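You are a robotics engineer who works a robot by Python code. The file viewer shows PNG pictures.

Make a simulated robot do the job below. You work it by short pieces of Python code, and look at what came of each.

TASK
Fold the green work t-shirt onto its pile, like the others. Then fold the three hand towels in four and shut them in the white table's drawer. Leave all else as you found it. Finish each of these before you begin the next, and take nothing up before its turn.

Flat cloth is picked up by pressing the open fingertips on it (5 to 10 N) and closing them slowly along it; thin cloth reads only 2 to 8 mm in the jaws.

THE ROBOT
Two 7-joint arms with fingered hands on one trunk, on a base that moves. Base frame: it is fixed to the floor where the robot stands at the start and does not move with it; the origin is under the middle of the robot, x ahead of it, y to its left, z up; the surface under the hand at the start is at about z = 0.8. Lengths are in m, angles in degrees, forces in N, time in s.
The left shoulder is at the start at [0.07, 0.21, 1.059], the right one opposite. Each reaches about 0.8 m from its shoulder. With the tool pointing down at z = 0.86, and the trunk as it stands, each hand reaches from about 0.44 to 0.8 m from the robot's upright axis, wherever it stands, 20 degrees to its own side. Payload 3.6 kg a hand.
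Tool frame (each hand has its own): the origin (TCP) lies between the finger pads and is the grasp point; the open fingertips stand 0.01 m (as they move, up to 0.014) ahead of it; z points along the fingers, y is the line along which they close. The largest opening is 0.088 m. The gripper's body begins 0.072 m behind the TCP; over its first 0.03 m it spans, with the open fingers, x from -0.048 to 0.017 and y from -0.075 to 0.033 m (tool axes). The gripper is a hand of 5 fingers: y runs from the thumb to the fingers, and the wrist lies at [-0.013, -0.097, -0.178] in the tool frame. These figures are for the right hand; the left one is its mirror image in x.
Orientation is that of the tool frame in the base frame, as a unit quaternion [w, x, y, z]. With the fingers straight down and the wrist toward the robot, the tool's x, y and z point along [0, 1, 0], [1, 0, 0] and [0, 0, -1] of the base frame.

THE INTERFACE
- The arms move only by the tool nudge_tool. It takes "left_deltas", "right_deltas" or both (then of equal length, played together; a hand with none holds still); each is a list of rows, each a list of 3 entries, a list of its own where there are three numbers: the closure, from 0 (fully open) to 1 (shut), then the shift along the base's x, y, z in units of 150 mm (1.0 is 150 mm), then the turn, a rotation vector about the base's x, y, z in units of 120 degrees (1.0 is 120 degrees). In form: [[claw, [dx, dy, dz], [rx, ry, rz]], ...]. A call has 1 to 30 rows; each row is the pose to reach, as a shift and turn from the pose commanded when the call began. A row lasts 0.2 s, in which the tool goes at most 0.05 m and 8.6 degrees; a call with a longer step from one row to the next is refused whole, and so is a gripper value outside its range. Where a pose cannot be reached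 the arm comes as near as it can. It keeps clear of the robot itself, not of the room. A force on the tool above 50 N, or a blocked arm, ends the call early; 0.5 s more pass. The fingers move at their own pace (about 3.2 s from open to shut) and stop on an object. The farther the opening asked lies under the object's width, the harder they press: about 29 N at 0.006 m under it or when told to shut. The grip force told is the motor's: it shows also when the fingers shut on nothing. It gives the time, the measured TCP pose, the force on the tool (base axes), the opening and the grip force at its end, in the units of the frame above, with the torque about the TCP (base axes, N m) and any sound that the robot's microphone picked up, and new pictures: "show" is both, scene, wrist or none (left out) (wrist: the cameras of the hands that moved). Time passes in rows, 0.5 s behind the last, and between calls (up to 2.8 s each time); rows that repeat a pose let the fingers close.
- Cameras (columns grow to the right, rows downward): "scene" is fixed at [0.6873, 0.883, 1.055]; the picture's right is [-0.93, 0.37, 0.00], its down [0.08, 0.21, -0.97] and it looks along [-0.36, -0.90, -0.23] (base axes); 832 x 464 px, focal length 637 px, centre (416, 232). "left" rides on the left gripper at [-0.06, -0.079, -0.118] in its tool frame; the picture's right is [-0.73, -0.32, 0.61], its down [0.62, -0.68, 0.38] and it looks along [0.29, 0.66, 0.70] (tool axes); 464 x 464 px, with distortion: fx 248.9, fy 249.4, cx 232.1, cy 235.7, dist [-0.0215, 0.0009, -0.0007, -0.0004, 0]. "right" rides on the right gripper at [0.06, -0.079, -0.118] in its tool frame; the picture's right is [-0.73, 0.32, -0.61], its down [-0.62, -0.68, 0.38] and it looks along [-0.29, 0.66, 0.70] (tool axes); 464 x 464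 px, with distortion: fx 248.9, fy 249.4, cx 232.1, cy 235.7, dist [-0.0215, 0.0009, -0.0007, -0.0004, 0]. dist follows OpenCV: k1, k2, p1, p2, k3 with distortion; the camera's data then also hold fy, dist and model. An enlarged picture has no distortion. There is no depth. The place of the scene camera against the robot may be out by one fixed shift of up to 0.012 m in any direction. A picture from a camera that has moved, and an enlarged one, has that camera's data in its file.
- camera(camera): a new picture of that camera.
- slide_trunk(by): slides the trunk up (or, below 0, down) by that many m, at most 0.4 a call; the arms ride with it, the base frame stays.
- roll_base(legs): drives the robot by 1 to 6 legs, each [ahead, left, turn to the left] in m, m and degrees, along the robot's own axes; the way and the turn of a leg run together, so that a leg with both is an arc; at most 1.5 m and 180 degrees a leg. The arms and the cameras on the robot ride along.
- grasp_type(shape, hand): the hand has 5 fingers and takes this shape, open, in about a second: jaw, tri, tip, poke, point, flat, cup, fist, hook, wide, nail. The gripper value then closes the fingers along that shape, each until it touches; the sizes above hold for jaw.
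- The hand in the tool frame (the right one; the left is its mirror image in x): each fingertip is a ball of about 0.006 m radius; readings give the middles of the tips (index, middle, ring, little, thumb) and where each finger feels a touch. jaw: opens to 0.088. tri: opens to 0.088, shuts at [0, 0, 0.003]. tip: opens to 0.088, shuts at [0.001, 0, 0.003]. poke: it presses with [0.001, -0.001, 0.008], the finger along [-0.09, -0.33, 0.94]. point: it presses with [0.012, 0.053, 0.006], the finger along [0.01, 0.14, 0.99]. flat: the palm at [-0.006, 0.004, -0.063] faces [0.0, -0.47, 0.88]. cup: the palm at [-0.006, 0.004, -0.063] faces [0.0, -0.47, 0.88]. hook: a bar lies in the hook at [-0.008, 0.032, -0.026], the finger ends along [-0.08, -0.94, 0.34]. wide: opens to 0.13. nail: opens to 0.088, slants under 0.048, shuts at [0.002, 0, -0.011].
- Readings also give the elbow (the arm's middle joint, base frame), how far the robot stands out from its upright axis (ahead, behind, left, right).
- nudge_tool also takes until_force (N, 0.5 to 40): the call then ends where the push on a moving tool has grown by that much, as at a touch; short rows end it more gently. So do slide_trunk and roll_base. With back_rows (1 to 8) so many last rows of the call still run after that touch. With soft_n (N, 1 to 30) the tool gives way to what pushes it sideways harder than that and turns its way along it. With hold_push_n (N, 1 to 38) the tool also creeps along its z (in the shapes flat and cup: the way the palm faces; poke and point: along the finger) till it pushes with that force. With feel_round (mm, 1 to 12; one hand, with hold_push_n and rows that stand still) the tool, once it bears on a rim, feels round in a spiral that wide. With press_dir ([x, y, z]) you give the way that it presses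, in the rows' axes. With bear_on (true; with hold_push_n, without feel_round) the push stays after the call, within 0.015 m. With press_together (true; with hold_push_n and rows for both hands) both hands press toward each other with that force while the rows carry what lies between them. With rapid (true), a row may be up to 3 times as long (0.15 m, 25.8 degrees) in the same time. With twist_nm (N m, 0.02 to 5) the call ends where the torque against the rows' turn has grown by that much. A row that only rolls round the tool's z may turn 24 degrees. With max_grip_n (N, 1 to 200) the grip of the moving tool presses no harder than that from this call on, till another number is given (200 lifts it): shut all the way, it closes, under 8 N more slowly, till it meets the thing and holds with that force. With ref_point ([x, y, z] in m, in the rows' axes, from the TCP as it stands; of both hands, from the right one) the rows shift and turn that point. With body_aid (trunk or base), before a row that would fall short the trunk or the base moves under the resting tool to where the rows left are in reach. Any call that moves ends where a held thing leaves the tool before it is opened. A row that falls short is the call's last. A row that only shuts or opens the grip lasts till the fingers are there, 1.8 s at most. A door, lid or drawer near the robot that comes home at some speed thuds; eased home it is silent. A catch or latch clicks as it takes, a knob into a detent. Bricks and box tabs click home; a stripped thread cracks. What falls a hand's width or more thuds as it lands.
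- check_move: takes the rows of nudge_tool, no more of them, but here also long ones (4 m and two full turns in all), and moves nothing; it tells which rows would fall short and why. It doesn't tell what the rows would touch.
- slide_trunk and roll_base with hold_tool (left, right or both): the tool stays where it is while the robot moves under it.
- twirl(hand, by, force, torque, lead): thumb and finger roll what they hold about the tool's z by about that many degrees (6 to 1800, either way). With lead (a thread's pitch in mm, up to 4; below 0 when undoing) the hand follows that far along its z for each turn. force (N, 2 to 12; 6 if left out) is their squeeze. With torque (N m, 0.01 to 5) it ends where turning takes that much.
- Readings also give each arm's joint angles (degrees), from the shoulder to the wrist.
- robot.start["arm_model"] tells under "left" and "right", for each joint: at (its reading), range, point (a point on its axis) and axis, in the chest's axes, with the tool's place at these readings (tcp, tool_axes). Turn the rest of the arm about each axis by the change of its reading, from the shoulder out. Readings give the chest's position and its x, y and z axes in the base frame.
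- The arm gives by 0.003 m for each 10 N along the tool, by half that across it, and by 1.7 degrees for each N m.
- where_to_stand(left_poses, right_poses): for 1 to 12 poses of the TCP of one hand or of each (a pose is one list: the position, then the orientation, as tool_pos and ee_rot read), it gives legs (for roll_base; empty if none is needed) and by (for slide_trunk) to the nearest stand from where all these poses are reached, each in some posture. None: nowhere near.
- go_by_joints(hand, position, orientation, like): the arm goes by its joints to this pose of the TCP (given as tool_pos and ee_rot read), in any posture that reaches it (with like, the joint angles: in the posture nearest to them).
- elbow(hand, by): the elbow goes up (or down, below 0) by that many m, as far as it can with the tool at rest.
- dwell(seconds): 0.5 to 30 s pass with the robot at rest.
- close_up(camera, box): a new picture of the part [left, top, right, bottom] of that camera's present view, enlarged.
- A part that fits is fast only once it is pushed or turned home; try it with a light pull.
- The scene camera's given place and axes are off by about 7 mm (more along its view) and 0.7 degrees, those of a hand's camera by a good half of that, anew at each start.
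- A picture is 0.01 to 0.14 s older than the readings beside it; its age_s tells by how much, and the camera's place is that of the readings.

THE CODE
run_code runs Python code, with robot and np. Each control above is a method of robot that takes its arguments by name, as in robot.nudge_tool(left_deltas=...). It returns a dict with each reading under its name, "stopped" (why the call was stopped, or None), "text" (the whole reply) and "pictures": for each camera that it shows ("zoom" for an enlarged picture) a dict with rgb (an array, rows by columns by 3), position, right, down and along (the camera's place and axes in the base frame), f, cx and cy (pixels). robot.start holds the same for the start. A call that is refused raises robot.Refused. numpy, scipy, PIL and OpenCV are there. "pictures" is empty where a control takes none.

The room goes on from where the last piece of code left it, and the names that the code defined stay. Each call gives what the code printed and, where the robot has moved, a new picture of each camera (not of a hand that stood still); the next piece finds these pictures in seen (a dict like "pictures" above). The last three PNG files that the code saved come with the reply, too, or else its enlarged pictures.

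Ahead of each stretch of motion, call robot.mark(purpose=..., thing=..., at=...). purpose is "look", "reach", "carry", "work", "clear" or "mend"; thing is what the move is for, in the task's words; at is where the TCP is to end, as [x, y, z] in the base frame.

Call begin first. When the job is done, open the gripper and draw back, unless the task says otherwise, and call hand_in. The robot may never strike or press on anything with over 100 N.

Request:
begin()

```text
The code runs in /workdir/runs/start0.
clock: 0.0
left_tool_pos: [0.3743, 0.4374, 1.0022]
left_ee_rot: [-0.001, 0.707, 0.707, -0.001]
left_wrist_force: [0.0, 0.0, 0.0]
left_moment: [0.0, 0.0, 0.0]
left_opening: 0.0877
left_gripper_force: 0.1
left_shape: jaw
left_fingertips: [[-0.0052, 0.0495, 0.0015], [0.0093, 0.0501, 0.0029], [0.0231, 0.0499, -0.0005], [0.0367, 0.0484, -0.0164], [0.0002, -0.0504, 0.0012]]
left_joint angles: [38.1, 126.5, -34.9, 122.9, 111.0, -45.8, 12.0]
left_elbow: [-0.015, 0.467, 1.207]
right_tool_pos: [0.5628, 0.0817, 0.9692]
right_ee_rot: [0.001, 0.707, 0.707, -0.001]
right_wrist_force: [0.0, 0.0, 0.0]
right_moment: [0.0, 0.0, 0.0]
right_opening: 0.0877
right_gripper_force: 0.1
right_shape: jaw
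right_fingertips: [[0.0052, 0.0496, 0.0016], [-0.0089, 0.0498, 0.0034], [-0.0227, 0.0503, 0.0004], [-0.0353, 0.0481, -0.016], [-0.0001, -0.0502, 0.0008]]
right_joint angles: [117.9, 2.6, -109.7, 81.9, -96.7, 68.9, -97.9]
right_elbow: [0.346, -0.197, 1.195]
trunk travel left (down, up): [-0.595, 0.345]
robot x, y, heading: [-0.0039, -0.005, -0.3]
stands out: [0.63, 0.27, 0.54, 0.27]
chest position: [0.0022, 0.0019, 1.0591]
chest axes: [[1.0, 0.0, -0.002], [0.0, 1.0, -0.0018], [0.002, 0.0018, 1.0]]
at 0 s; pictures: scene, right, left
```

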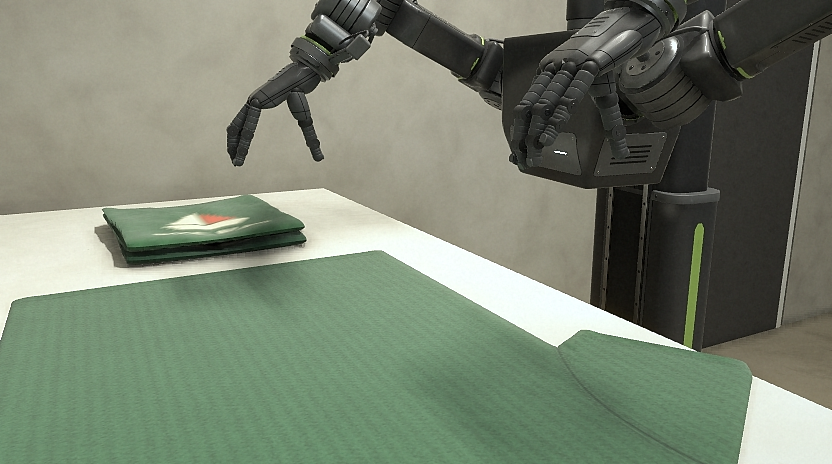

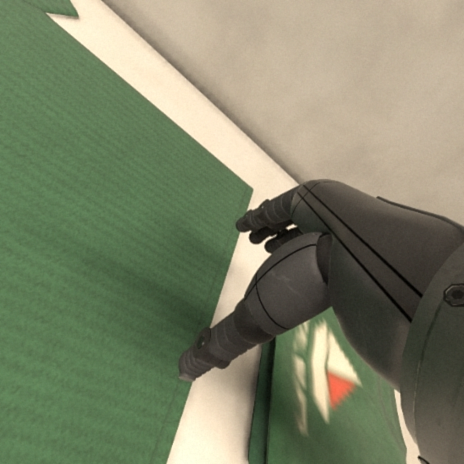

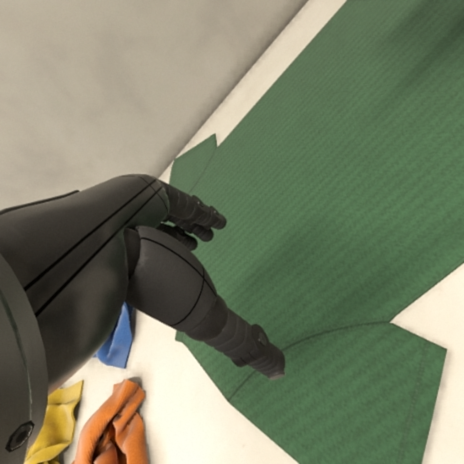

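```python
import numpy as np, cv2
from PIL import Image
print(robot.start.keys())
for k,v in robot.start.items():
    if k not in ('pictures','text'): print(k, v)
for c,p in robot.start['pictures'].items():
    print(c, {k:v for k,v in p.items() if k!='rgb'})
r=robot.close_up(camera='scene', box=[80,170,330,290])
print(r['text'])
Image.fromarray(r['pictures']['zoom']['rgb']).save('z1.png')
r=robot.close_up(camera='right', box=[230,270,424,464])
Image.fromarray(r['pictures']['zoom']['rgb']).save('z2.png')
r=robot.close_up(camera='left', box=[0,250,214,464])
Image.fromarray(r['pictures']['zoom']['rgb']).save('z3.png')
```

```text
dict_keys(['stopped', 'text', 'clock', 'left_tool_pos', 'left_ee_rot', 'left_wrist_force', 'left_moment', 'left_opening', 'left_gripper_force', 'left_shape', 'left_fingertips', 'left_joint angles', 'left_elbow', 'right_tool_pos', 'right_ee_rot', 'right_wrist_force', 'right_moment', 'right_opening', 'right_gripper_force', 'right_shape', 'right_fingertips', 'right_joint angles', 'right_elbow', 'trunk travel left (down, up)', 'robot x, y, heading', 'stands out', 'chest position', 'chest axes', 'pictures', 'arm_model'])
stopped None
clock 0.0
left_tool_pos [0.3743, 0.4374, 1.0022]
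left_ee_rot [-0.001, 0.707, 0.707, -0.001]
left_wrist_force [0.0, 0.0, 0.0]
left_moment [0.0, 0.0, 0.0]
left_opening 0.0877
left_gripper_force 0.1
left_shape jaw
left_fingertips [[-0.0052, 0.0495, 0.0015], [0.0093, 0.0501, 0.0029], [0.0231, 0.0499, -0.0005], [0.0367, 0.0484, -0.0164], [0.0002, -0.0504, 0.0012]]
left_joint angles [38.1, 126.5, -34.9, 122.9, 111.0, -45.8, 12.0]
left_elbow [-0.015, 0.467, 1.207]
right_tool_pos [0.5628, 0.0817, 0.9692]
right_ee_rot [0.001, 0.707, 0.707, -0.001]
right_wrist_force [0.0, 0.0, 0.0]
right_moment [0.0, 0.0, 0.0]
right_opening 0.0877
right_gripper_force 0.1
right_shape jaw
right_fingertips [[0.0052, 0.0496, 0.0016], [-0.0089, 0.0498, 0.0034], [-0.0227, 0.0503, 0.0004], [-0.0353, 0.0481, -0.016], [-0.0001, -0.0502, 0.0008]]
right_joint angles [117.9, 2.6, -109.7, 81.9, -96.7, 68.9, -97.9]
right_elbow [0.346, -0.197, 1.195]
trunk travel left (down, up) [-0.595, 0.345]
robot x, y, heading [-0.0039, -0.005, -0.3]
stands out [0.63, 0.27, 0.54, 0.27]
chest position [0.0022, 0.0019, 1.0591]
chest axes [[1.0, 0.0, -0.002], [0.0, 1.0, -0.0018], [0.002, 0.0018, 1.0]]
arm_model {'left': {'at': [38.06, 126.53, -34.95, 122.88, 111.05, -45.85, 12.04], 'range': [[-66.0, 170.0], [-23.0, 147.0], [-147.0, 147.0], [2.0, 144.0], [-164.0, 164.0], [-81.0, 81.0], [-172.0, 172.0]], 'point': [[0.0679, 0.1405, 0.0005], [0.0679, 0.2084, 0.0007], [0.034, 0.2823, 0.0438], [-0.018, 0.4646, 0.1488], [0.079, 0.4757, 0.1503], [0.273, 0.446, 0.124], [0.3062, 0.4461, 0.0801]], 'axis': [[0.0, -1.0, -0.0018], [0.7861, -0.0011, 0.6181], [0.3679, -0.8028, -0.4693], [-0.0431, 0.4894, -0.871], [-0.9798, 0.1497, 0.1326], [-0.1668, -0.9776, -0.1286], [-0.6033, -0.002, 0.7975]], 'slides': [False, False, False, False, False, False, False], 'tcp': [0.3702, 0.4339, -0.0537], 'tool_axes':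 [[0.0005, 1.0, 0.0029], [1.0, -0.0005, 0.0018], [0.0018, 0.0029, -1.0]]}, 'right': {'at': [117.94, 2.58, -109.73, 81.91, -96.72, 68.94, -97.88], 'range': [[-66.0, 170.0], [-23.0, 147.0], [-147.0, 147.0], [2.0, 144.0], [-164.0, 164.0], [-81.0, 81.0], [-172.0, 172.0]], 'point': [[0.0679, -0.1442, 0.0], [0.0679, -0.2122, -0.0001], [0.149, -0.2164, 0.0431], [0.344, -0.1988, 0.136], [0.3983, -0.1178, 0.1313], [0.4613, 0.0654, 0.0903], [0.4946, 0.0655, 0.0465]], 'axis': [[0.0, -1.0, -0.0018], [0.4704, 0.0016, -0.8825], [0.8816, -0.0458, 0.4698], [-0.4294, 0.3358, 0.8384], [0.3183, 0.925, -0.2074], [-0.7891, 0.1373, -0.5988], [0.6047, 0.0017, -0.7965]], 'slides': [False, False, False, False, False, False, False], 'tcp': [0.5588, 0.0783, -0.0872], 'tool_axes': [[-0.0009, 1.0, 0.0015], [1.0, 0.0009, 0.0036], [0.0036, 0.0015, -1.0]]}}
scene {'position': array([0.6873, 0.883 , 1.055 ]), 'right': array([-0.928 ,  0.3725,  0.    ]), 'down': array([ 0.0839,  0.209 , -0.9743]), 'along': array([-0.3629, -0.9042, -0.2252]), 'f': 637.4, 'cx': 416.0, 'cy': 232.0, 'age_s': 0.03}
right {'position': array([0.484, 0.141, 1.087]), 'right': array([ 0.3246, -0.7238,  0.6089]), 'down': array([-0.681 , -0.6255, -0.3806]), 'along': array([ 0.6564, -0.2912, -0.696 ]), 'f': 248.9, 'cx': 232.1, 'cy': 235.7, 'fy': 249.4, 'dist': array([-0.0215,  0.0009, -0.0007, -0.0004,  0.    ]), 'model': 'radial', 'age_s': 0.028}
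left {'position': array([0.296 , 0.3781, 1.1197]), 'right': array([-0.3249, -0.7269, -0.6049]), 'down': array([-0.6823,  0.6231, -0.3822]), 'along': array([ 0.6549,  0.2886, -0.6985]), 'f': 248.9, 'cx': 232.1, 'cy': 235.7, 'fy': 249.4, 'dist': array([-0.0215,  0.0009, -0.0007, -0.0004,  0.    ]), 'model': 'radial', 'age_s': 0.022}
3.33 times; it has an f, cx and cy of its own
at 0 s; pictures: z1.png, z2.png, z3.png
```

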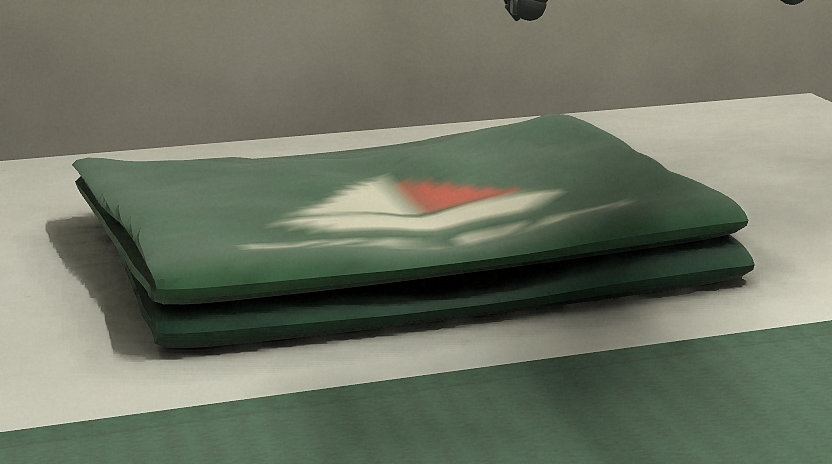

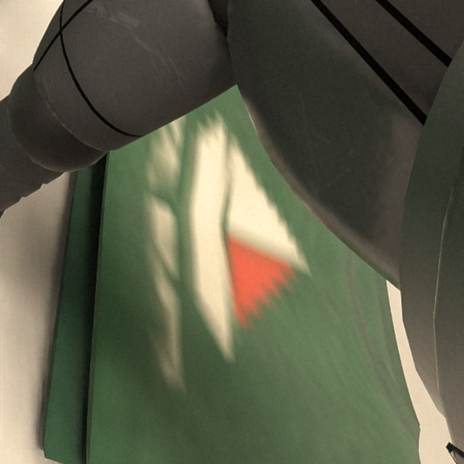

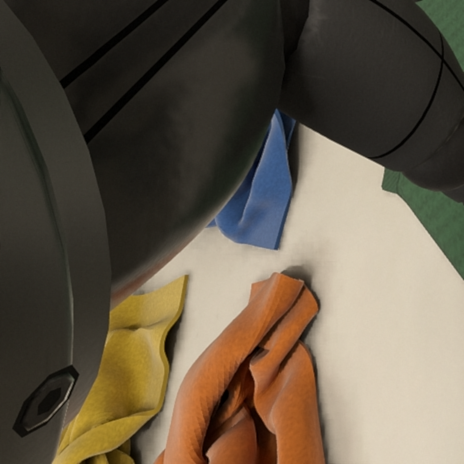

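```python
from scipy.spatial.transform import Rotation as Rot
from PIL import ImageDraw
def ray(p,u,v):
    fy=p.get('fy',p['f'])
    if 'dist' in p and p['dist'] is not None:
        K=np.array([[p['f'],0,p['cx']],[0,fy,p['cy']],[0,0,1]])
        xy=cv2.undistortPoints(np.array([[[u,v]]],float),K,np.array(p['dist'],float))[0,0]
    else: xy=[(u-p['cx'])/p['f'],(v-p['cy'])/fy]
    d=np.array(p['along'])+xy[0]*np.array(p['right'])+xy[1]*np.array(p['down'])
    return d/np.linalg.norm(d)
def hit(p,u,v,z=0.8):
    d=ray(p,u,v); o=np.array(p['position']); return o+d*(z-o[2])/d[2]
def proj(p,P):
    P=np.asarray(P,float); q=P-np.array(p['position'])
    x=q@np.array(p['right']); y=q@np.array(p['down']); z=q@np.array(p['along'])
    zz=np.where(z>1e-3,z,np.nan)
    x=x/zz;y=y/zz
    if 'dist' in p and p['dist'] is not None:
        k1,k2,p1,p2,k3=p['dist']; r2=x*x+y*y
        r2=np.where(r2<4,r2,np.nan)
        k=1+k1*r2+k2*r2*r2+k3*r2**3
        x,y=x*k+2*p1*x*y+p2*(r2+2*x*x), y*k+p1*(r2+2*y*y)+2*p2*x*y
    return np.stack([p['cx']+p['f']*x,p['cy']+p.get('fy',p['f'])*y],-1)
def top(p,xr=(0.2,1.2),yr=(-0.5,1.3),z=0.8,s=600,grid=0.1,name=None):
    # image: up=+x, left=+y
    H=int((xr[1]-xr[0])*s);W=int((yr[1]-yr[0])*s)
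    X=xr[1]-(np.arange(H)+.5)/s; Y=yr[1]-(np.arange(W)+.5)/s
    P=np.stack([np.repeat(X[:,None],W,1),np.repeat(Y[None,:],H,0),np.full((H,W),z)],-1)
    uv=np.nan_to_num(proj(p,P),nan=-10).astype(np.float32)
    im=cv2.remap(np.ascontiguousarray(p['rgb']),uv[...,0],uv[...,1],cv2.INTER_LINEAR)
    I=Image.fromarray(im); d=ImageDraw.Draw(I,'RGBA')
    if grid:
        for x in np.arange(np.ceil(xr[0]/grid)*grid,xr[1],grid):
            r=(xr[1]-x)*s; d.line([0,r,W,r],fill=(255,0,255,90)); d.text((2,r),f'{x:.2f}',fill=(255,0,0,255))
        for y in np.arange(np.ceil(yr[0]/grid)*grid,yr[1],grid):
            c=(yr[1]-y)*s; d.line([c,0,c,H],fill=(255,0,255,90)); d.text((c+2,2),f'{y:.2f}',fill=(255,0,0,255))
    if name: I.save(name)
    return I
S=robot.start['pictures']
for c in S: top(S[c],name=f't_{c}.png')
for c,pts in dict(scene=[(383,250),(14,300),(557,347),(582,329),(750,364),(325,188),(831,409),(0,214),(128,266),(305,243)],right=[(252,189),(47,13),(79,18)],left=[(216,133),(217,147),(175,158),(447,349),(391,321),(228,401),(176,338)]).items():
    for u,v in pts: print(c,u,v,hit(S[c],u,v).round(3))
```

```text
scene 383 250 [ 0.372 -0.043  0.8  ]
scene 14 300 [0.867 0.018 0.8  ]
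scene 557 347 [0.336 0.384 0.8  ]
scene 582 329 [0.283 0.354 0.8  ]
scene 750 364 [0.191 0.485 0.8  ]
scene 325 188 [ 0.306 -0.686  0.8  ]
scene 831 409 [0.202 0.573 0.8  ]
scene 0 214 [ 0.997 -0.605  0.8  ]
scene 128 266 [ 0.743 -0.093  0.8  ]
scene 305 243 [ 0.477 -0.134  0.8  ]
right 252 189 [0.888 0.025 0.8  ]
right 47 13 [0.849 0.436 0.8  ]
right 79 18 [0.895 0.421 0.8  ]
left 216 133 [0.907 0.428 0.8  ]
left 217 147 [0.854 0.445 0.8  ]
left 175 158 [0.981 0.568 0.8  ]
left 447 349 [0.307 0.364 0.8  ]
left 391 321 [0.35  0.387 0.8  ]
left 228 401 [0.365 0.621 0.8  ]
left 176 338 [0.495 0.694 0.8  ]
at 0 s; pictures: t_scene.png, t_right.png, t_left.png
```

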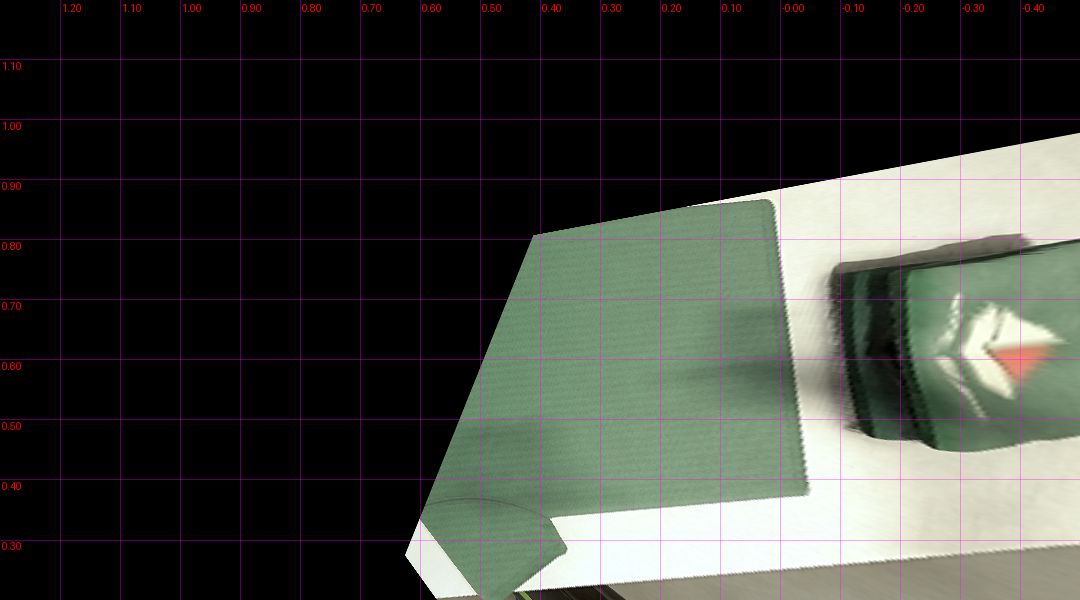

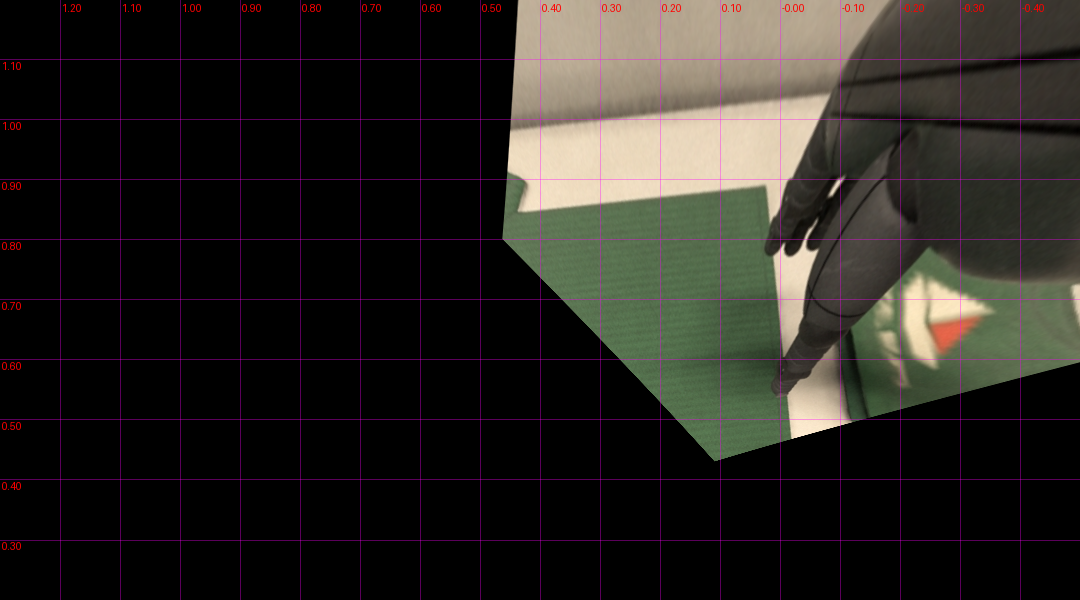

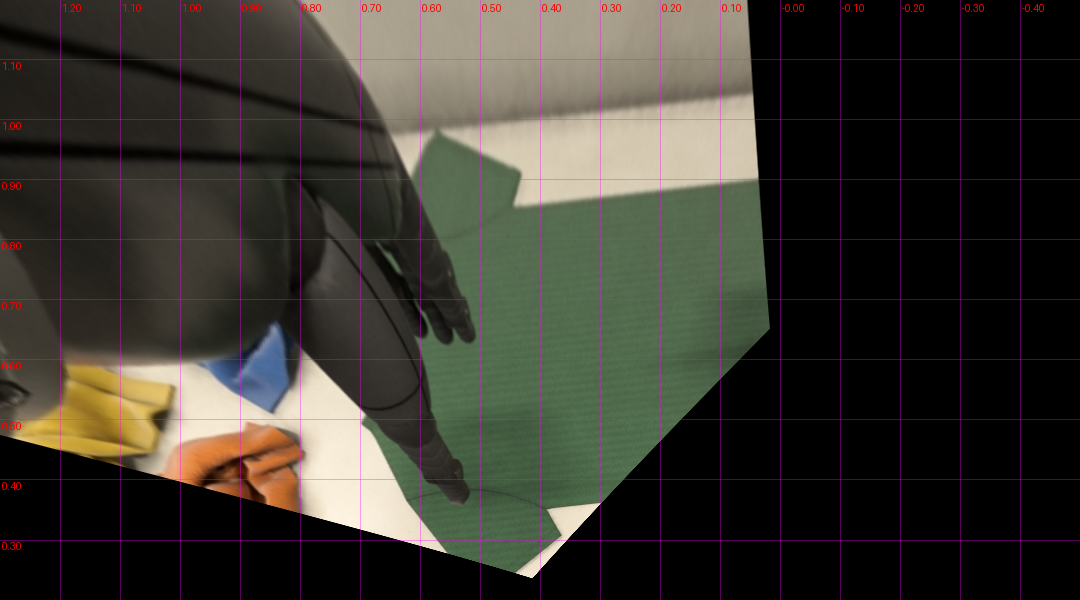

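```python
def hity(p,u,v,y):
    d=ray(p,u,v); o=np.array(p['position']); return o+d*(y-o[1])/d[1]
sc=S['scene']
for nm,u,v,ys in [('chest bottom corner',590,187,(0.1,0.13)),('chest bottom far',520,172,(-0.1,-0.13)),('chest top far',503,38,(-0.1,-0.13)),('col front far',597,200,(-0.05,-0.08)),('col front near',650,200,(0.05,0.08)),('col back',718,200,(0.0,0.08))]:
    print(nm,[hity(sc,u,v,y).round(3) for y in ys])
r=robot.close_up(camera='scene', box=[80,170,330,290]); z=r['pictures']['zoom']
for nm,u,v in [('nl',152,290),('nr',745,222),('fl',75,160),('fr',555,115),('nlb',160,348),('nrb',752,275),('logo apex',388,178),('logo mid',420,213),('logo l',240,245),('logo r',635,202)]:
    print(nm,[hit(z,u,v,h).round(3) for h in (0.8,0.82,0.83,0.84,0.85)])
top(z,xr=(0.35,0.9),yr=(-0.6,0.05),z=0.83,s=1200,grid=0.05,name='a.png')
top(S['right'],xr=(0.35,0.9),yr=(-0.6,0.05),z=0.83,s=1200,grid=0.05,name='b.png')
r=robot.close_up(camera='scene', box=[480,100,832,420]); Image.fromarray(r['pictures']['zoom']['rgb']).save('c.png')
```

```text
chest bottom corner [array([0.091, 0.1  , 0.905]), array([0.114, 0.13 , 0.911])]
chest bottom far [array([ 0.093, -0.1  ,  0.903]), array([ 0.074, -0.13 ,  0.898])]
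chest top far [array([ 0.135, -0.1  ,  1.131]), array([ 0.118, -0.13 ,  1.134])]
col front far [array([-0.04 , -0.05 ,  0.852]), array([-0.063, -0.08 ,  0.845])]
col front near [array([-0.071,  0.05 ,  0.866]), array([-0.043,  0.08 ,  0.873])]
col back [array([-0.278,  0.   ,  0.844]), array([-0.19 ,  0.08 ,  0.863])]
nl [array([ 0.751, -0.213,  0.8  ]), array([ 0.746, -0.127,  0.82 ]), array([ 0.743, -0.084,  0.83 ]), array([ 0.741, -0.041,  0.84 ]), array([0.738, 0.002, 0.85 ])]
nr [array([ 0.453, -0.256,  0.8  ]), array([ 0.471, -0.166,  0.82 ]), array([ 0.48 , -0.122,  0.83 ]), array([ 0.489, -0.077,  0.84 ]), array([ 0.499, -0.032,  0.85 ])]
fl [array([ 0.809, -0.594,  0.8  ]), array([ 0.8  , -0.478,  0.82 ]), array([ 0.795, -0.42 ,  0.83 ]), array([ 0.79 , -0.362,  0.84 ]), array([ 0.785, -0.305,  0.85 ])]
fr [array([ 0.503, -0.655,  0.8  ]), array([ 0.518, -0.534,  0.82 ]), array([ 0.525, -0.474,  0.83 ]), array([ 0.532, -0.413,  0.84 ]), array([ 0.539, -0.353,  0.85 ])]
nlb [array([ 0.743, -0.1  ,  0.8  ]), array([ 0.739, -0.023,  0.82 ]), array([0.737, 0.016, 0.83 ]), array([0.735, 0.054, 0.84 ]), array([0.732, 0.093, 0.85 ])]
nrb [array([ 0.475, -0.134,  0.8  ]), array([ 0.492, -0.055,  0.82 ]), array([ 0.5  , -0.015,  0.83 ]), array([0.508, 0.025, 0.84 ]), array([0.517, 0.065, 0.85 ])]
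logo apex [array([ 0.628, -0.459,  0.8  ]), array([ 0.633, -0.354,  0.82 ]), array([ 0.635, -0.301,  0.83 ]), array([ 0.637, -0.248,  0.84 ]), array([ 0.64 , -0.196,  0.85 ])]
logo mid [array([ 0.617, -0.347,  0.8  ]), array([ 0.623, -0.251,  0.82 ]), array([ 0.626, -0.202,  0.83 ]), array([ 0.628, -0.154,  0.84 ]), array([ 0.631, -0.106,  0.85 ])]
logo l [array([ 0.711, -0.3  ,  0.8  ]), array([ 0.709, -0.207,  0.82 ]), array([ 0.709, -0.16 ,  0.83 ]), array([ 0.708, -0.114,  0.84 ]), array([ 0.707, -0.068,  0.85 ])]
logo r [array([ 0.5  , -0.332,  0.8  ]), array([ 0.515, -0.237,  0.82 ]), array([ 0.522, -0.189,  0.83 ]), array([ 0.529, -0.141,  0.84 ]), array([ 0.537, -0.094,  0.85 ])]
at 0 s; pictures: a.png, b.png, c.png
```

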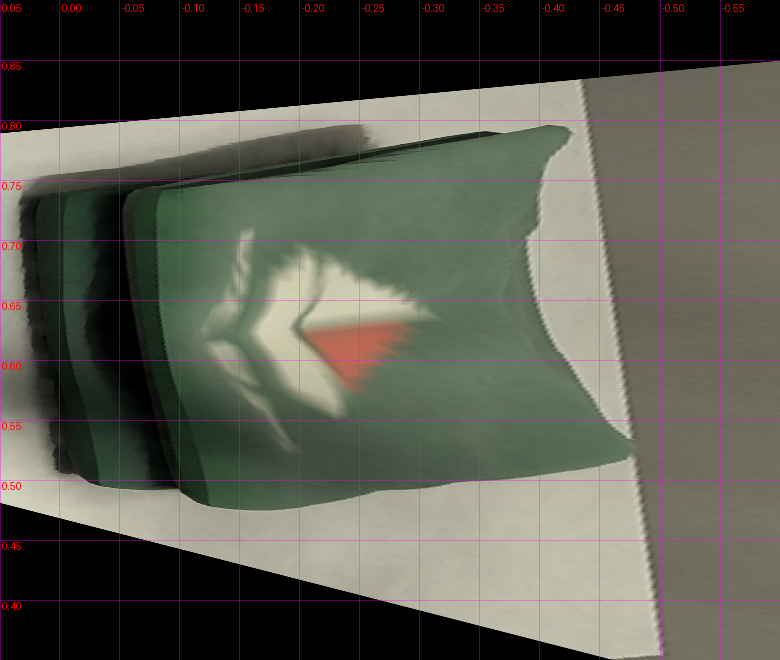

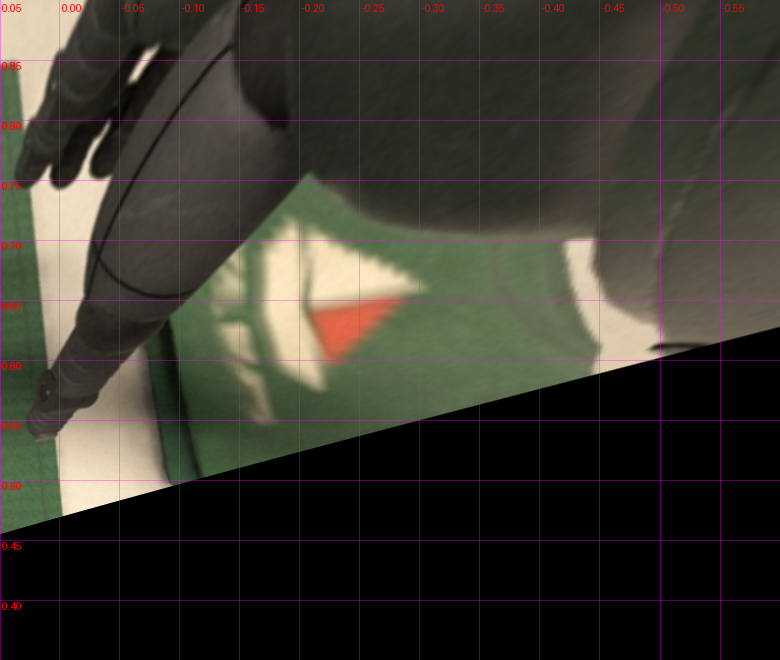

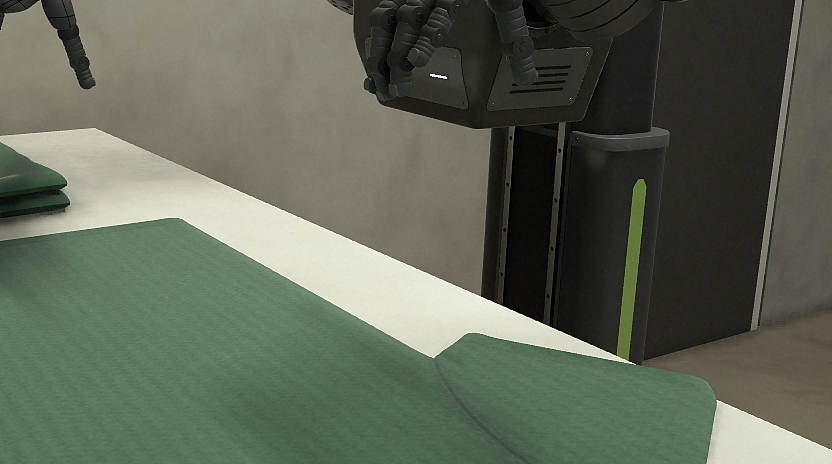

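```python
from scipy.optimize import least_squares
AM=robot.start['arm_model']
def fk(h,q):
    m=AM[h]; R=np.eye(3); t=np.zeros(3); pts=[]
    for i in range(7):
        p=np.array(m['point'][i]); a=np.array(m['axis'][i]); a=a/np.linalg.norm(a)
        pts.append(R@p+t)
        Ri=Rot.from_rotvec(a*np.radians(q[i]-m['at'][i])).as_matrix()
        t=R@(p-Ri@p)+t; R=R@Ri
    return R@np.array(m['tcp'])+t, R@np.array(m['tool_axes']).T, pts
def ik(h,p,R,q0=None,n=6,margin=3):
    m=AM[h]; rg=np.array(m['range']); lo=rg[:,0]+margin; hi=rg[:,1]-margin
    best=None; rs=np.random.RandomState(0)
    for k in range(n):
        s=np.clip(np.array(q0 if q0 is not None else m['at'],float),lo+.1,hi-.1) if k==0 else rs.uniform(lo,hi)
        def f(q):
            pp,RR,_=fk(h,q); return np.r_[(pp-p)*10,Rot.from_matrix(RR@R.T).as_rotvec()]
        r=least_squares(f,s,bounds=(lo,hi),max_nfev=60,x_scale=50)
        if best is None or r.cost<best.cost: best=r
        if best.cost<1e-6: break
    return best.x, np.sqrt(2*best.cost)
R0=np.array([[0,1,0],[1,0,0],[0,0,-1.]]).T
def RZ(a): return Rot.from_euler('z',a,degrees=True).as_matrix()
def RA(ax,a): ax=np.array(ax,float); return Rot.from_rotvec(ax/np.linalg.norm(ax)*np.radians(a)).as_matrix()
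def ori(yaw=0,pitch=0,roll=0):
    # yaw: direction of tool y from base x; pitch>0: fingers point toward tool y (thumb lower); roll about tool y
    return RZ(yaw)@RA([0,-1,0],pitch)@RA([1,0,0],roll)@R0
def q2R(q): return Rot.from_quat([q[1],q[2],q[3],q[0]]).as_matrix()
def R2q(R): q=Rot.from_matrix(R).as_quat(); return [float(q[3]),float(q[0]),float(q[1]),float(q[2])]
for zs in (1.0,1.06,1.15,1.25):
  for yaw in (0,-45,-90):
    ok=[]
    for x in np.arange(0.2,0.86,0.04):
        q,e=ik('left',np.array([x,0.24,0.81-zs]),ori(yaw),n=3)
        if e<0.01: ok.append(round(x,2))
    print(zs,yaw,ok[:1],ok[-1:],len(ok))
```

```text
1.0 0 [np.float64(0.44)] [np.float64(0.76)] 9
1.0 -45 [np.float64(0.36)] [np.float64(0.72)] 9
1.0 -90 [np.float64(0.28)] [np.float64(0.6)] 9
1.06 0 [np.float64(0.44)] [np.float64(0.76)] 9
1.06 -45 [np.float64(0.44)] [np.float64(0.68)] 6
1.06 -90 [np.float64(0.28)] [np.float64(0.6)] 9
1.15 0 [np.float64(0.36)] [np.float64(0.72)] 7
1.15 -45 [np.float64(0.32)] [np.float64(0.68)] 9
1.15 -90 [np.float64(0.2)] [np.float64(0.6)] 11
1.25 0 [np.float64(0.2)] [np.float64(0.68)] 12
1.25 -45 [np.float64(0.2)] [np.float64(0.64)] 12
1.25 -90 [np.float64(0.2)] [np.float64(0.56)] 8
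at 0 s; pictures: none, as the robot has not moved
```

```python
ST=dict(robot.start)
def upd(r,show=True):
    global ST
    ST.update({k:v for k,v in r.items() if k!='pictures'})
    if show:
        print('t',r.get('clock'),'stopped',r.get('stopped'),'base',r.get('robot x, y, heading'),'chest z',r.get('chest position',[0,0,0])[2])
        for h in ('left','right'):
            if h+'_tool_pos' in r: print('  ',h,r[h+'_tool_pos'],'F',r[h+'_wrist_force'],'op',r[h+'_opening'],'g',r[h+'_gripper_force'],'q',r[h+'_joint angles'])
    return r
robot.mark(purpose='look',thing='space under the white table, before driving up to the green work t-shirt',at=[0.08,0.74,1.0])
r=upd(robot.roll_base(legs=[[-0.26,0.25,5.8]]))
print(r['text'])
```

```text
t 2.7 stopped None base [-0.2688, 0.2432, 5.2] chest z 1.0591
   left [0.0618, 0.7111, 1.0023] F [0.1, 0.3, -0.2] op 0.0877 g 0.1 q [38.1, 126.5, -35.0, 122.8, 111.1, -45.9, 12.0]
   right [0.2821, 0.3743, 0.9694] F [-0.5, -0.3, -0.1] op 0.0877 g 0.1 q [117.9, 2.5, -109.7, 81.9, -96.7, 69.0, -98.0]
clock: 2.7
left_tool_pos: [0.0618, 0.7111, 1.0023]
left_ee_rot: [0.0, 0.674, 0.739, -0.001]
left_wrist_force: [0.1, 0.3, -0.2]
left_moment: [-0.02, 0.0, -0.02]
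left_opening: 0.0877
left_gripper_force: 0.1
left_shape: jaw
left_fingertips: [[-0.0052, 0.0495, 0.0015], [0.0093, 0.0501, 0.0029], [0.0231, 0.0499, -0.0005], [0.0367, 0.0484, -0.0164], [0.0002, -0.0504, 0.0012]]
left_joint angles: [38.1, 126.5, -35.0, 122.8, 111.1, -45.9, 12.0]
left_elbow: [-0.328, 0.704, 1.207]
right_tool_pos: [0.2821, 0.3743, 0.9694]
right_ee_rot: [0.001, 0.673, 0.74, -0.001]
right_wrist_force: [-0.5, -0.3, -0.1]
right_moment: [0.04, -0.07, 0.01]
right_opening: 0.0877
right_gripper_force: 0.1
right_shape: jaw
right_fingertips: [[0.0052, 0.0496, 0.0016], [-0.0089, 0.0498, 0.0034], [-0.0227, 0.0503, 0.0004], [-0.0353, 0.0481, -0.016], [-0.0001, -0.0502, 0.0008]]
right_joint angles: [117.9, 2.5, -109.7, 81.9, -96.7, 69.0, -98.0]
right_elbow: [0.093, 0.077, 1.195]
trunk travel left (down, up): [-0.595, 0.345]
robot x, y, heading: [-0.2688, 0.2432, 5.2]
stands out: [0.63, 0.27, 0.54, 0.27]
chest position: [-0.2685, 0.2429, 1.0591]
chest axes: [[0.9957, 0.0924, -0.0015], [-0.0924, 0.9957, -0.0023], [0.0013, 0.0024, 1.0]]
at 3 s; pictures: scene, right, left
```

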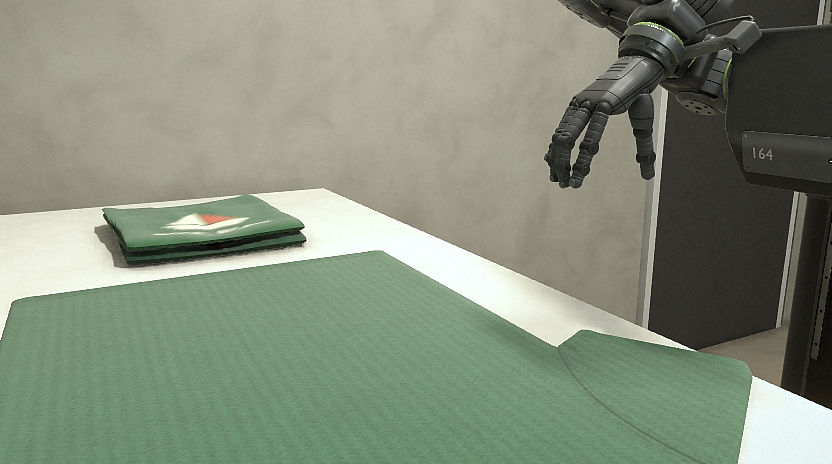

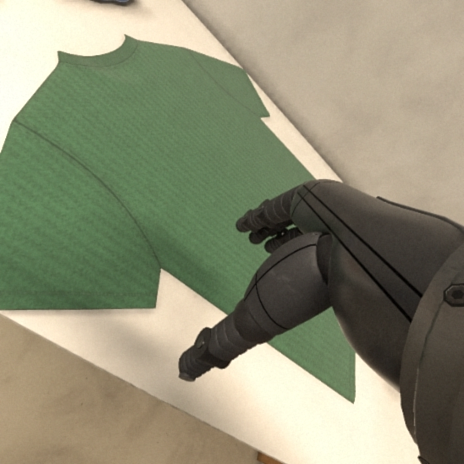

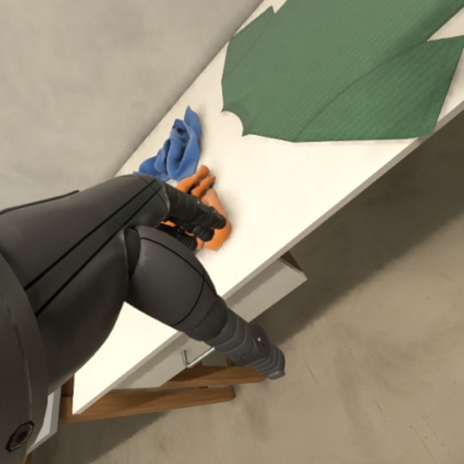

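```python
P1={k:dict(v) for k,v in seen.items()}
top(P1['right'],xr=(0.1,1.1),yr=(-0.2,1.0),s=800,name='a.png')
top(P1['left'],xr=(0.0,1.1),yr=(0.1,1.7),s=700,name='b.png')
r=robot.close_up(camera='left', box=[20,200,340,464]); Image.fromarray(r['pictures']['zoom']['rgb']).save('c.png')
for c,pts in dict(right=[(354,402),(161,267),(156,307),(14,119),(58,51),(126,35),(243,69),(271,116),(261,117),(259,451),(0,314)],left=[(432,134),(464,36),(428,41),(295,141),(243,135),(222,110),(229,42),(272,7),(275,12),(74,414),(417,141)]).items():
    for u,v in pts: print(c,u,v,hit(P1[c],u,v).round(3))
```

```text
right 354 402 [ 0.399 -0.034  0.8  ]
right 161 267 [0.351 0.389 0.8  ]
right 156 307 [0.309 0.364 0.8  ]
right 14 119 [0.368 0.619 0.8  ]
right 58 51 [0.494 0.691 0.8  ]
right 126 35 [0.648 0.704 0.8  ]
right 243 69 [0.973 0.566 0.8  ]
right 271 116 [0.914 0.421 0.8  ]
right 261 117 [0.86  0.438 0.8  ]
right 259 451 [0.251 0.155 0.8  ]
right 0 314 [0.221 0.468 0.8  ]
left 432 134 [0.213 0.49  0.8  ]
left 464 36 [0.317 0.366 0.8  ]
left 428 41 [0.356 0.387 0.8  ]
left 295 141 [0.371 0.619 0.8  ]
left 243 135 [0.501 0.695 0.8  ]
left 222 110 [0.661 0.709 0.8  ]
left 229 42 [0.979 0.579 0.8  ]
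left 272 7 [0.913 0.43  0.8  ]
left 275 12 [0.869 0.439 0.8  ]
left 74 414 [0.127 1.322 0.8  ]
left 417 141 [0.217 0.506 0.8  ]
at 3 s; pictures: a.png, b.png, c.png
```

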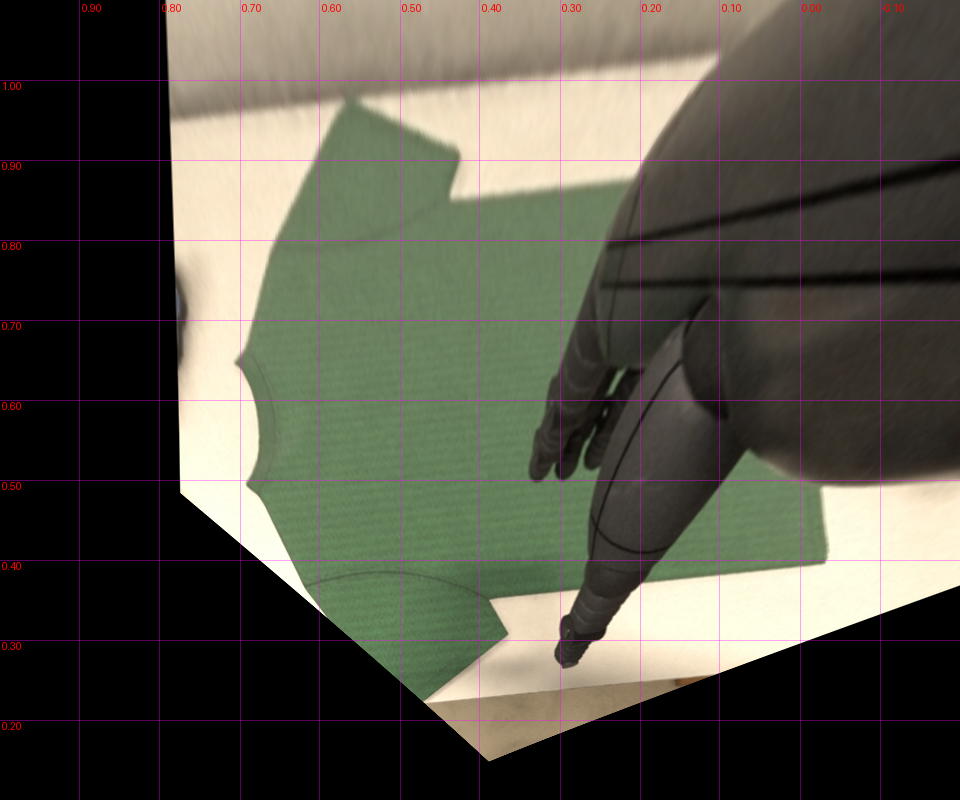

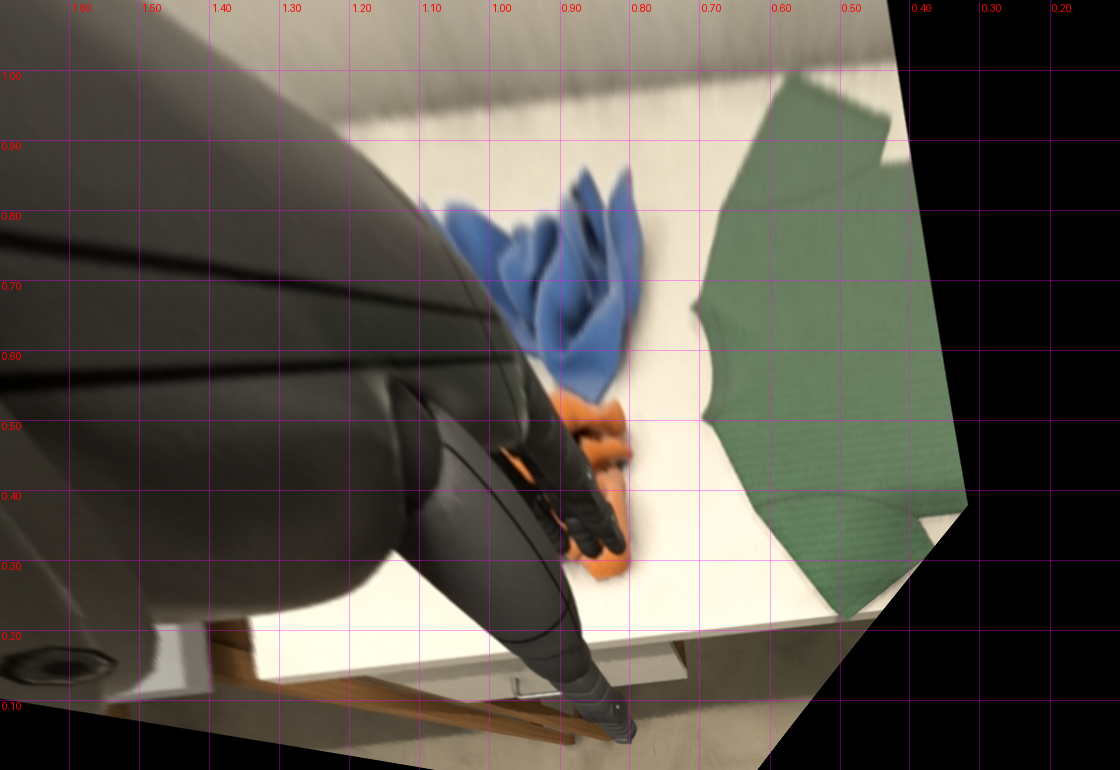

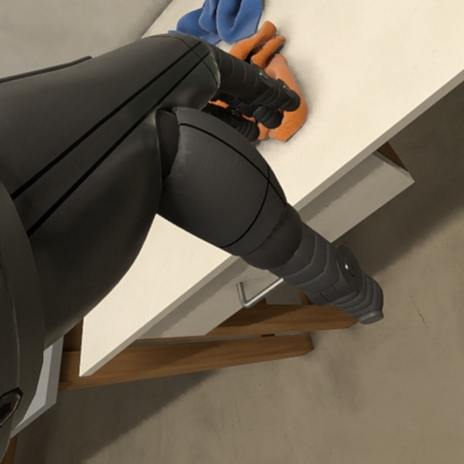

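```python
TH=6.0; O=np.array([0.646,-0.005,0]); RT=RZ(TH)
def W(a,b,z=0.8): return O+RT@np.array([a,b,z])
def T(p): p=np.array(p,float); p=np.r_[p,0] if len(p)==2 else p; return RT.T@(p-O)
def OR(yaw=0,pitch=0,roll=0): return ori(yaw+TH,pitch,roll)
def pose(h): return np.array(ST[h+'_tool_pos'],float), q2R(ST[h+'_ee_rot'])
def baseT():
    x,y,hd=ST['robot x, y, heading']; t=T([x,y]); return t[0],t[1],hd-TH
def leg_to(a,b,hd=0):
    x,y,h0=ST['robot x, y, heading']; d=W(a,b,0)-np.array([x,y,0]); dt=hd+TH-h0
    d=RZ(-(h0+dt/2))@d
    if abs(dt)>1e-3: d=d*(np.radians(dt)/2)/np.sin(np.radians(dt)/2)
    return [float(d[0]),float(d[1]),float(dt)]
def topT(p,ar=(-0.45,0.45),br=(-0.55,0.85),z=0.8,s=800,grid=0.05,name=None,marks=None):
    H=int((ar[1]-ar[0])*s);Wd=int((br[1]-br[0])*s)
    A=ar[1]-(np.arange(H)+.5)/s; B=br[1]-(np.arange(Wd)+.5)/s
    P=np.stack([np.repeat(A[:,None],Wd,1),np.repeat(B[None,:],H,0),np.full((H,Wd),z)],-1)@RT.T+O
    uv=np.nan_to_num(proj(p,P),nan=-10).astype(np.float32)
    im=cv2.remap(np.ascontiguousarray(p['rgb']),uv[...,0],uv[...,1],cv2.INTER_CUBIC)
    I=Image.fromarray(im); d=ImageDraw.Draw(I,'RGBA')
    if grid:
        for x in np.arange(np.ceil(ar[0]/grid)*grid,ar[1],grid):
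            r=(ar[1]-x)*s; d.line([0,r,Wd,r],fill=(255,0,255,55)); d.text((2,r),f'{x:.2f}',fill=(255,0,0,255))
        for y in np.arange(np.ceil(br[0]/grid)*grid,br[1],grid):
            c=(br[1]-y)*s; d.line([c,0,c,H],fill=(255,0,255,55)); d.text((c+2,2),f'{y:.2f}',fill=(255,0,0,255))
    for m in (marks or []):
        r=(ar[1]-m[0])*s; c=(br[1]-m[1])*s; d.ellipse([c-3,r-3,c+3,r+3],outline=(0,255,255,255))
    if name: I.save(name)
    return I
def upd(r,show=True):
    ST.update({k:v for k,v in r.items() if k!='pictures'})
    if show:
        print('t',r.get('clock'),'stopped:',r.get('stopped'),'| base',np.round(baseT(),3),'chest z',ST['chest position'][2])
        for h in ('left','right'):
            print('  ',h,T(ST[h+'_tool_pos']).round(4),'F',ST[h+'_wrist_force'],'op',ST[h+'_opening'],'g',ST[h+'_gripper_force'],'q',np.round(ST[h+'_joint angles']).astype(int).tolist())
        known=('clock','left_','right_','trunk travel','robot x','stands out','chest ','at ')
        for l in r['text'].split('\n'):
            if not l.startswith(known) or 'touch' in l: print('   #',l)
    return r
def row(h,p,R,c):
    p0,Rr=pose(h)
    return [float(np.clip(c,0,1)),((np.array(p)-p0)/0.15).tolist(),(Rot.from_matrix(R@Rr.T).as_rotvec()/np.radians(120)).tolist()]
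robot.mark(purpose='reach',thing='green work t-shirt, near sleeve and near hem corner',at=W(-0.335,0.528,0.81).tolist())
upd(robot.roll_base(legs=[leg_to(-0.60,0.27)]))
upd(robot.slide_trunk(by=0.16))
def cl(op): return 1-op/0.088
L=[(W(-0.335,0.528,0.86),OR(0)),(W(-0.335,0.528,0.81),OR(0)),(W(-0.22,0.528,0.94),OR(0)),(W(-0.1,0.528,0.96),OR(0)),(W(0.04,0.528,0.825),OR(0))]
Rr=[(W(-0.238,0.04,0.86),OR(80)),(W(-0.238,0.04,0.81),OR(80)),(W(-0.18,0.06,0.88),OR(80)),(W(-0.11,0.06,0.9),OR(80)),(W(-0.03,0.06,0.825),OR(80))]
r=robot.check_move(left_deltas=[row('left',p,R,0.3) for p,R in L],right_deltas=[row('right',p,R,0.3) for p,R in Rr]); print(r['text']); print(r.keys())
```

```text
t 5.2 stopped: None | base [-0.604  0.268  0.1  ] chest z 1.059
   left [-0.2302  0.7069  1.0019] F [0.3, -0.2, -0.6] op 0.0877 g 0.0 q [38, 126, -35, 123, 111, -46, 12]
   right [-0.0416  0.3519  0.9685] F [0.1, -0.3, 0.1] op 0.0877 g 0.1 q [118, 2, -110, 82, -97, 69, -98]
t 7.9 stopped: None | base [-0.604  0.268  0.1  ] chest z 1.2191
   left [-0.2308  0.7074  1.1617] F [0.2, 0.2, -0.8] op 0.0877 g 0.0 q [38, 126, -35, 123, 111, -46, 12]
   right [-0.0422  0.3517  1.1286] F [-0.2, -0.5, -0.3] op 0.0877 g 0.0 q [118, 3, -110, 82, -97, 69, -98]
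left hand would fall short: row 1, 2, 3 (row 1: joint 4 at its end (1 is at the shoulder); short by 0.229 m and 0.0 degrees; another posture of the arm reaches the last pose; with body_aid the robot looks for a place from which the rows are in reach)
right hand would fall short: row 1, 2, 3, 4, 5 (row 1: joint 3, 7 at its end (1 is at the shoulder); short by 0.096 m and 17.0 degrees; another posture of the arm reaches the last pose; with body_aid the robot looks for a place from which the rows are in reach)
left fingertips at the last pose, as now bent (base frame): [[0.679, 0.523, 0.825], [0.678, 0.537, 0.824], [0.677, 0.551, 0.827], [0.673, 0.563, 0.843], [0.58, 0.518, 0.825]]
right fingertips at the last pose, as now bent (base frame): [[0.607, 0.1, 0.824], [0.621, 0.1, 0.823], [0.635, 0.099, 0.826], [0.648, 0.096, 0.842], [0.605, 0.001, 0.825]]
dict_keys(['stopped', 'text', 'left hand would fall short', 'right hand would fall short', 'left fingertips at the last pose, as now bent (base frame)', 'right fingertips at the last pose, as now bent (base frame)', 'pictures'])
at 8 s; pictures: scene, right, left
```

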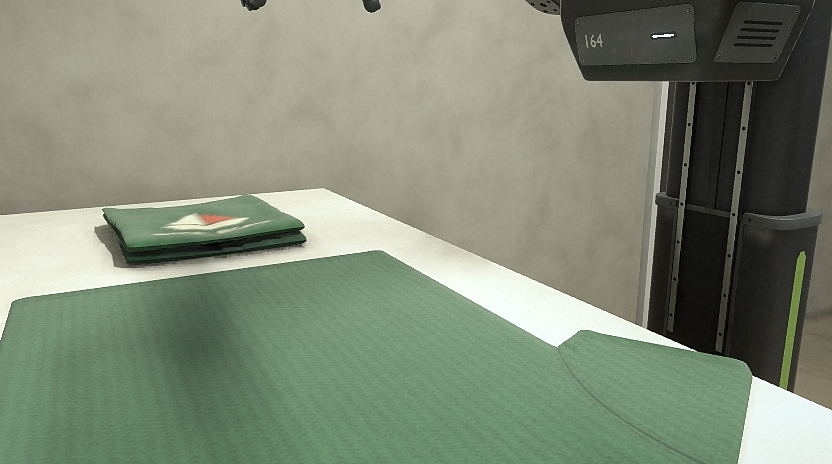

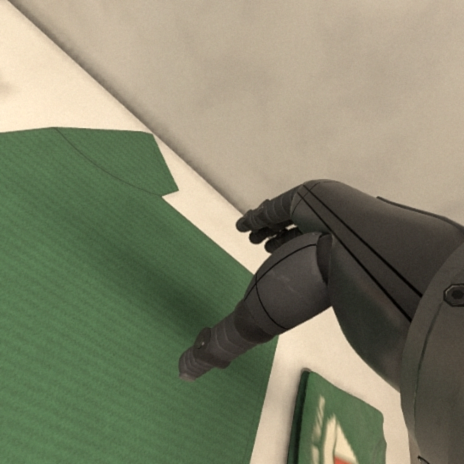

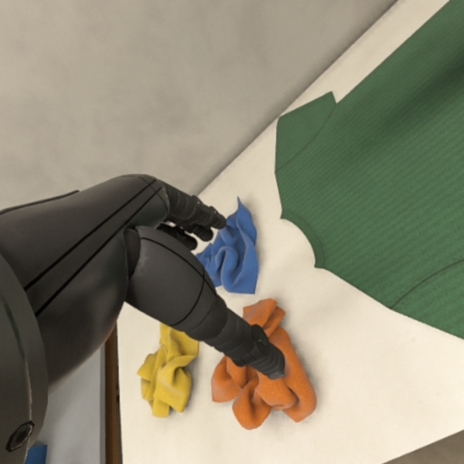

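```python
def toChest(p,R):
    C=np.array(ST['chest axes']).T; return C.T@(np.array(p)-np.array(ST['chest position'])), C.T@R
def sols(h,p,R,n=40,seed=0):
    m=AM[h]; rg=np.array(m['range']); lo=rg[:,0]+2; hi=rg[:,1]-2; mid=rg.mean(1); half=(rg[:,1]-rg[:,0])/2
    rs=np.random.RandomState(seed); out=[]
    for k in range(n):
        def f(q):
            pp,RR,pts=fk(h,q); return np.r_[(pp-p)*30,3*Rot.from_matrix(RR@R.T).as_rotvec(),0.05*((q-mid)/half)**3]
        r=least_squares(f,rs.uniform(lo,hi),bounds=(lo,hi),max_nfev=80,x_scale=50)
        if np.linalg.norm(r.fun[:6])<0.03 and all(np.abs(r.x-o[0]).max()>15 for o in out):
            out.append((r.x,np.minimum(r.x-rg[:,0],rg[:,1]-r.x).min(),fk(h,r.x)[2][3]))
    return sorted(out,key=lambda o:-o[1])
for h,PP in (('left',L),('right',Rr)):
    for p,R in (PP[0],PP[2],PP[-1]):
        print(h,T(p).round(2))
        for q,mg,el in sols(h,*toChest(p,R),n=14): print('    ',q.round().astype(int),round(mg),el.round(2))
```

```text
left [-0.33  0.53  0.86]
left [-0.22  0.53  0.94]
left [0.04 0.53 0.82]
     [ 58  39 -77  68  45 -44  42] 37 [ 0.29  0.38 -0.13]
     [  72   39 -102   68 -128   35 -126] 36 [ 0.31  0.38 -0.08]
     [ 48  35 -56  68  38 -50  32] 31 [ 0.27  0.37 -0.17]
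     [ 38  27 -33  68  28 -57  20] 24 [ 0.26  0.33 -0.2 ]
     [ 32   4   5  68   5 -64  -7] 17 [ 0.26  0.23 -0.24]
     [ 88 -18 133  68 125  32  94] 5 [ 0.36  0.13 -0.03]
     [ 47 -21  54  68 156  59 138] 2 [ 0.3   0.12 -0.19]
right [-0.24  0.04  0.86]
     [ 36  74 -65 117  95 -45 -53] 27 [ 0.14 -0.5  -0.08]
     [ 44  75 -74 117 -83  43 127] 27 [ 0.15 -0.5  -0.07]
     [-64 125  16 117 159 -13 -98] 2 [ 0.24 -0.46  0.05]
right [-0.18  0.06  0.88]
     [ 60  67 -84 108 -79  46 129] 35 [ 0.2  -0.48 -0.07]
     [ 53  66 -75 108  98 -49 -51] 32 [ 0.19 -0.48 -0.09]
right [-0.03  0.06  0.82]
     [ 67  38 -92  57 -57  54 100] 27 [ 0.31 -0.38 -0.1 ]
     [ 60  37 -76  57 110 -59 -76] 22 [ 0.3  -0.38 -0.12]
     [  87   -8  138   57  -86  -72 -136] 9 [ 0.37 -0.19 -0.04]
at 8 s; pictures: none, as the robot has not moved
```

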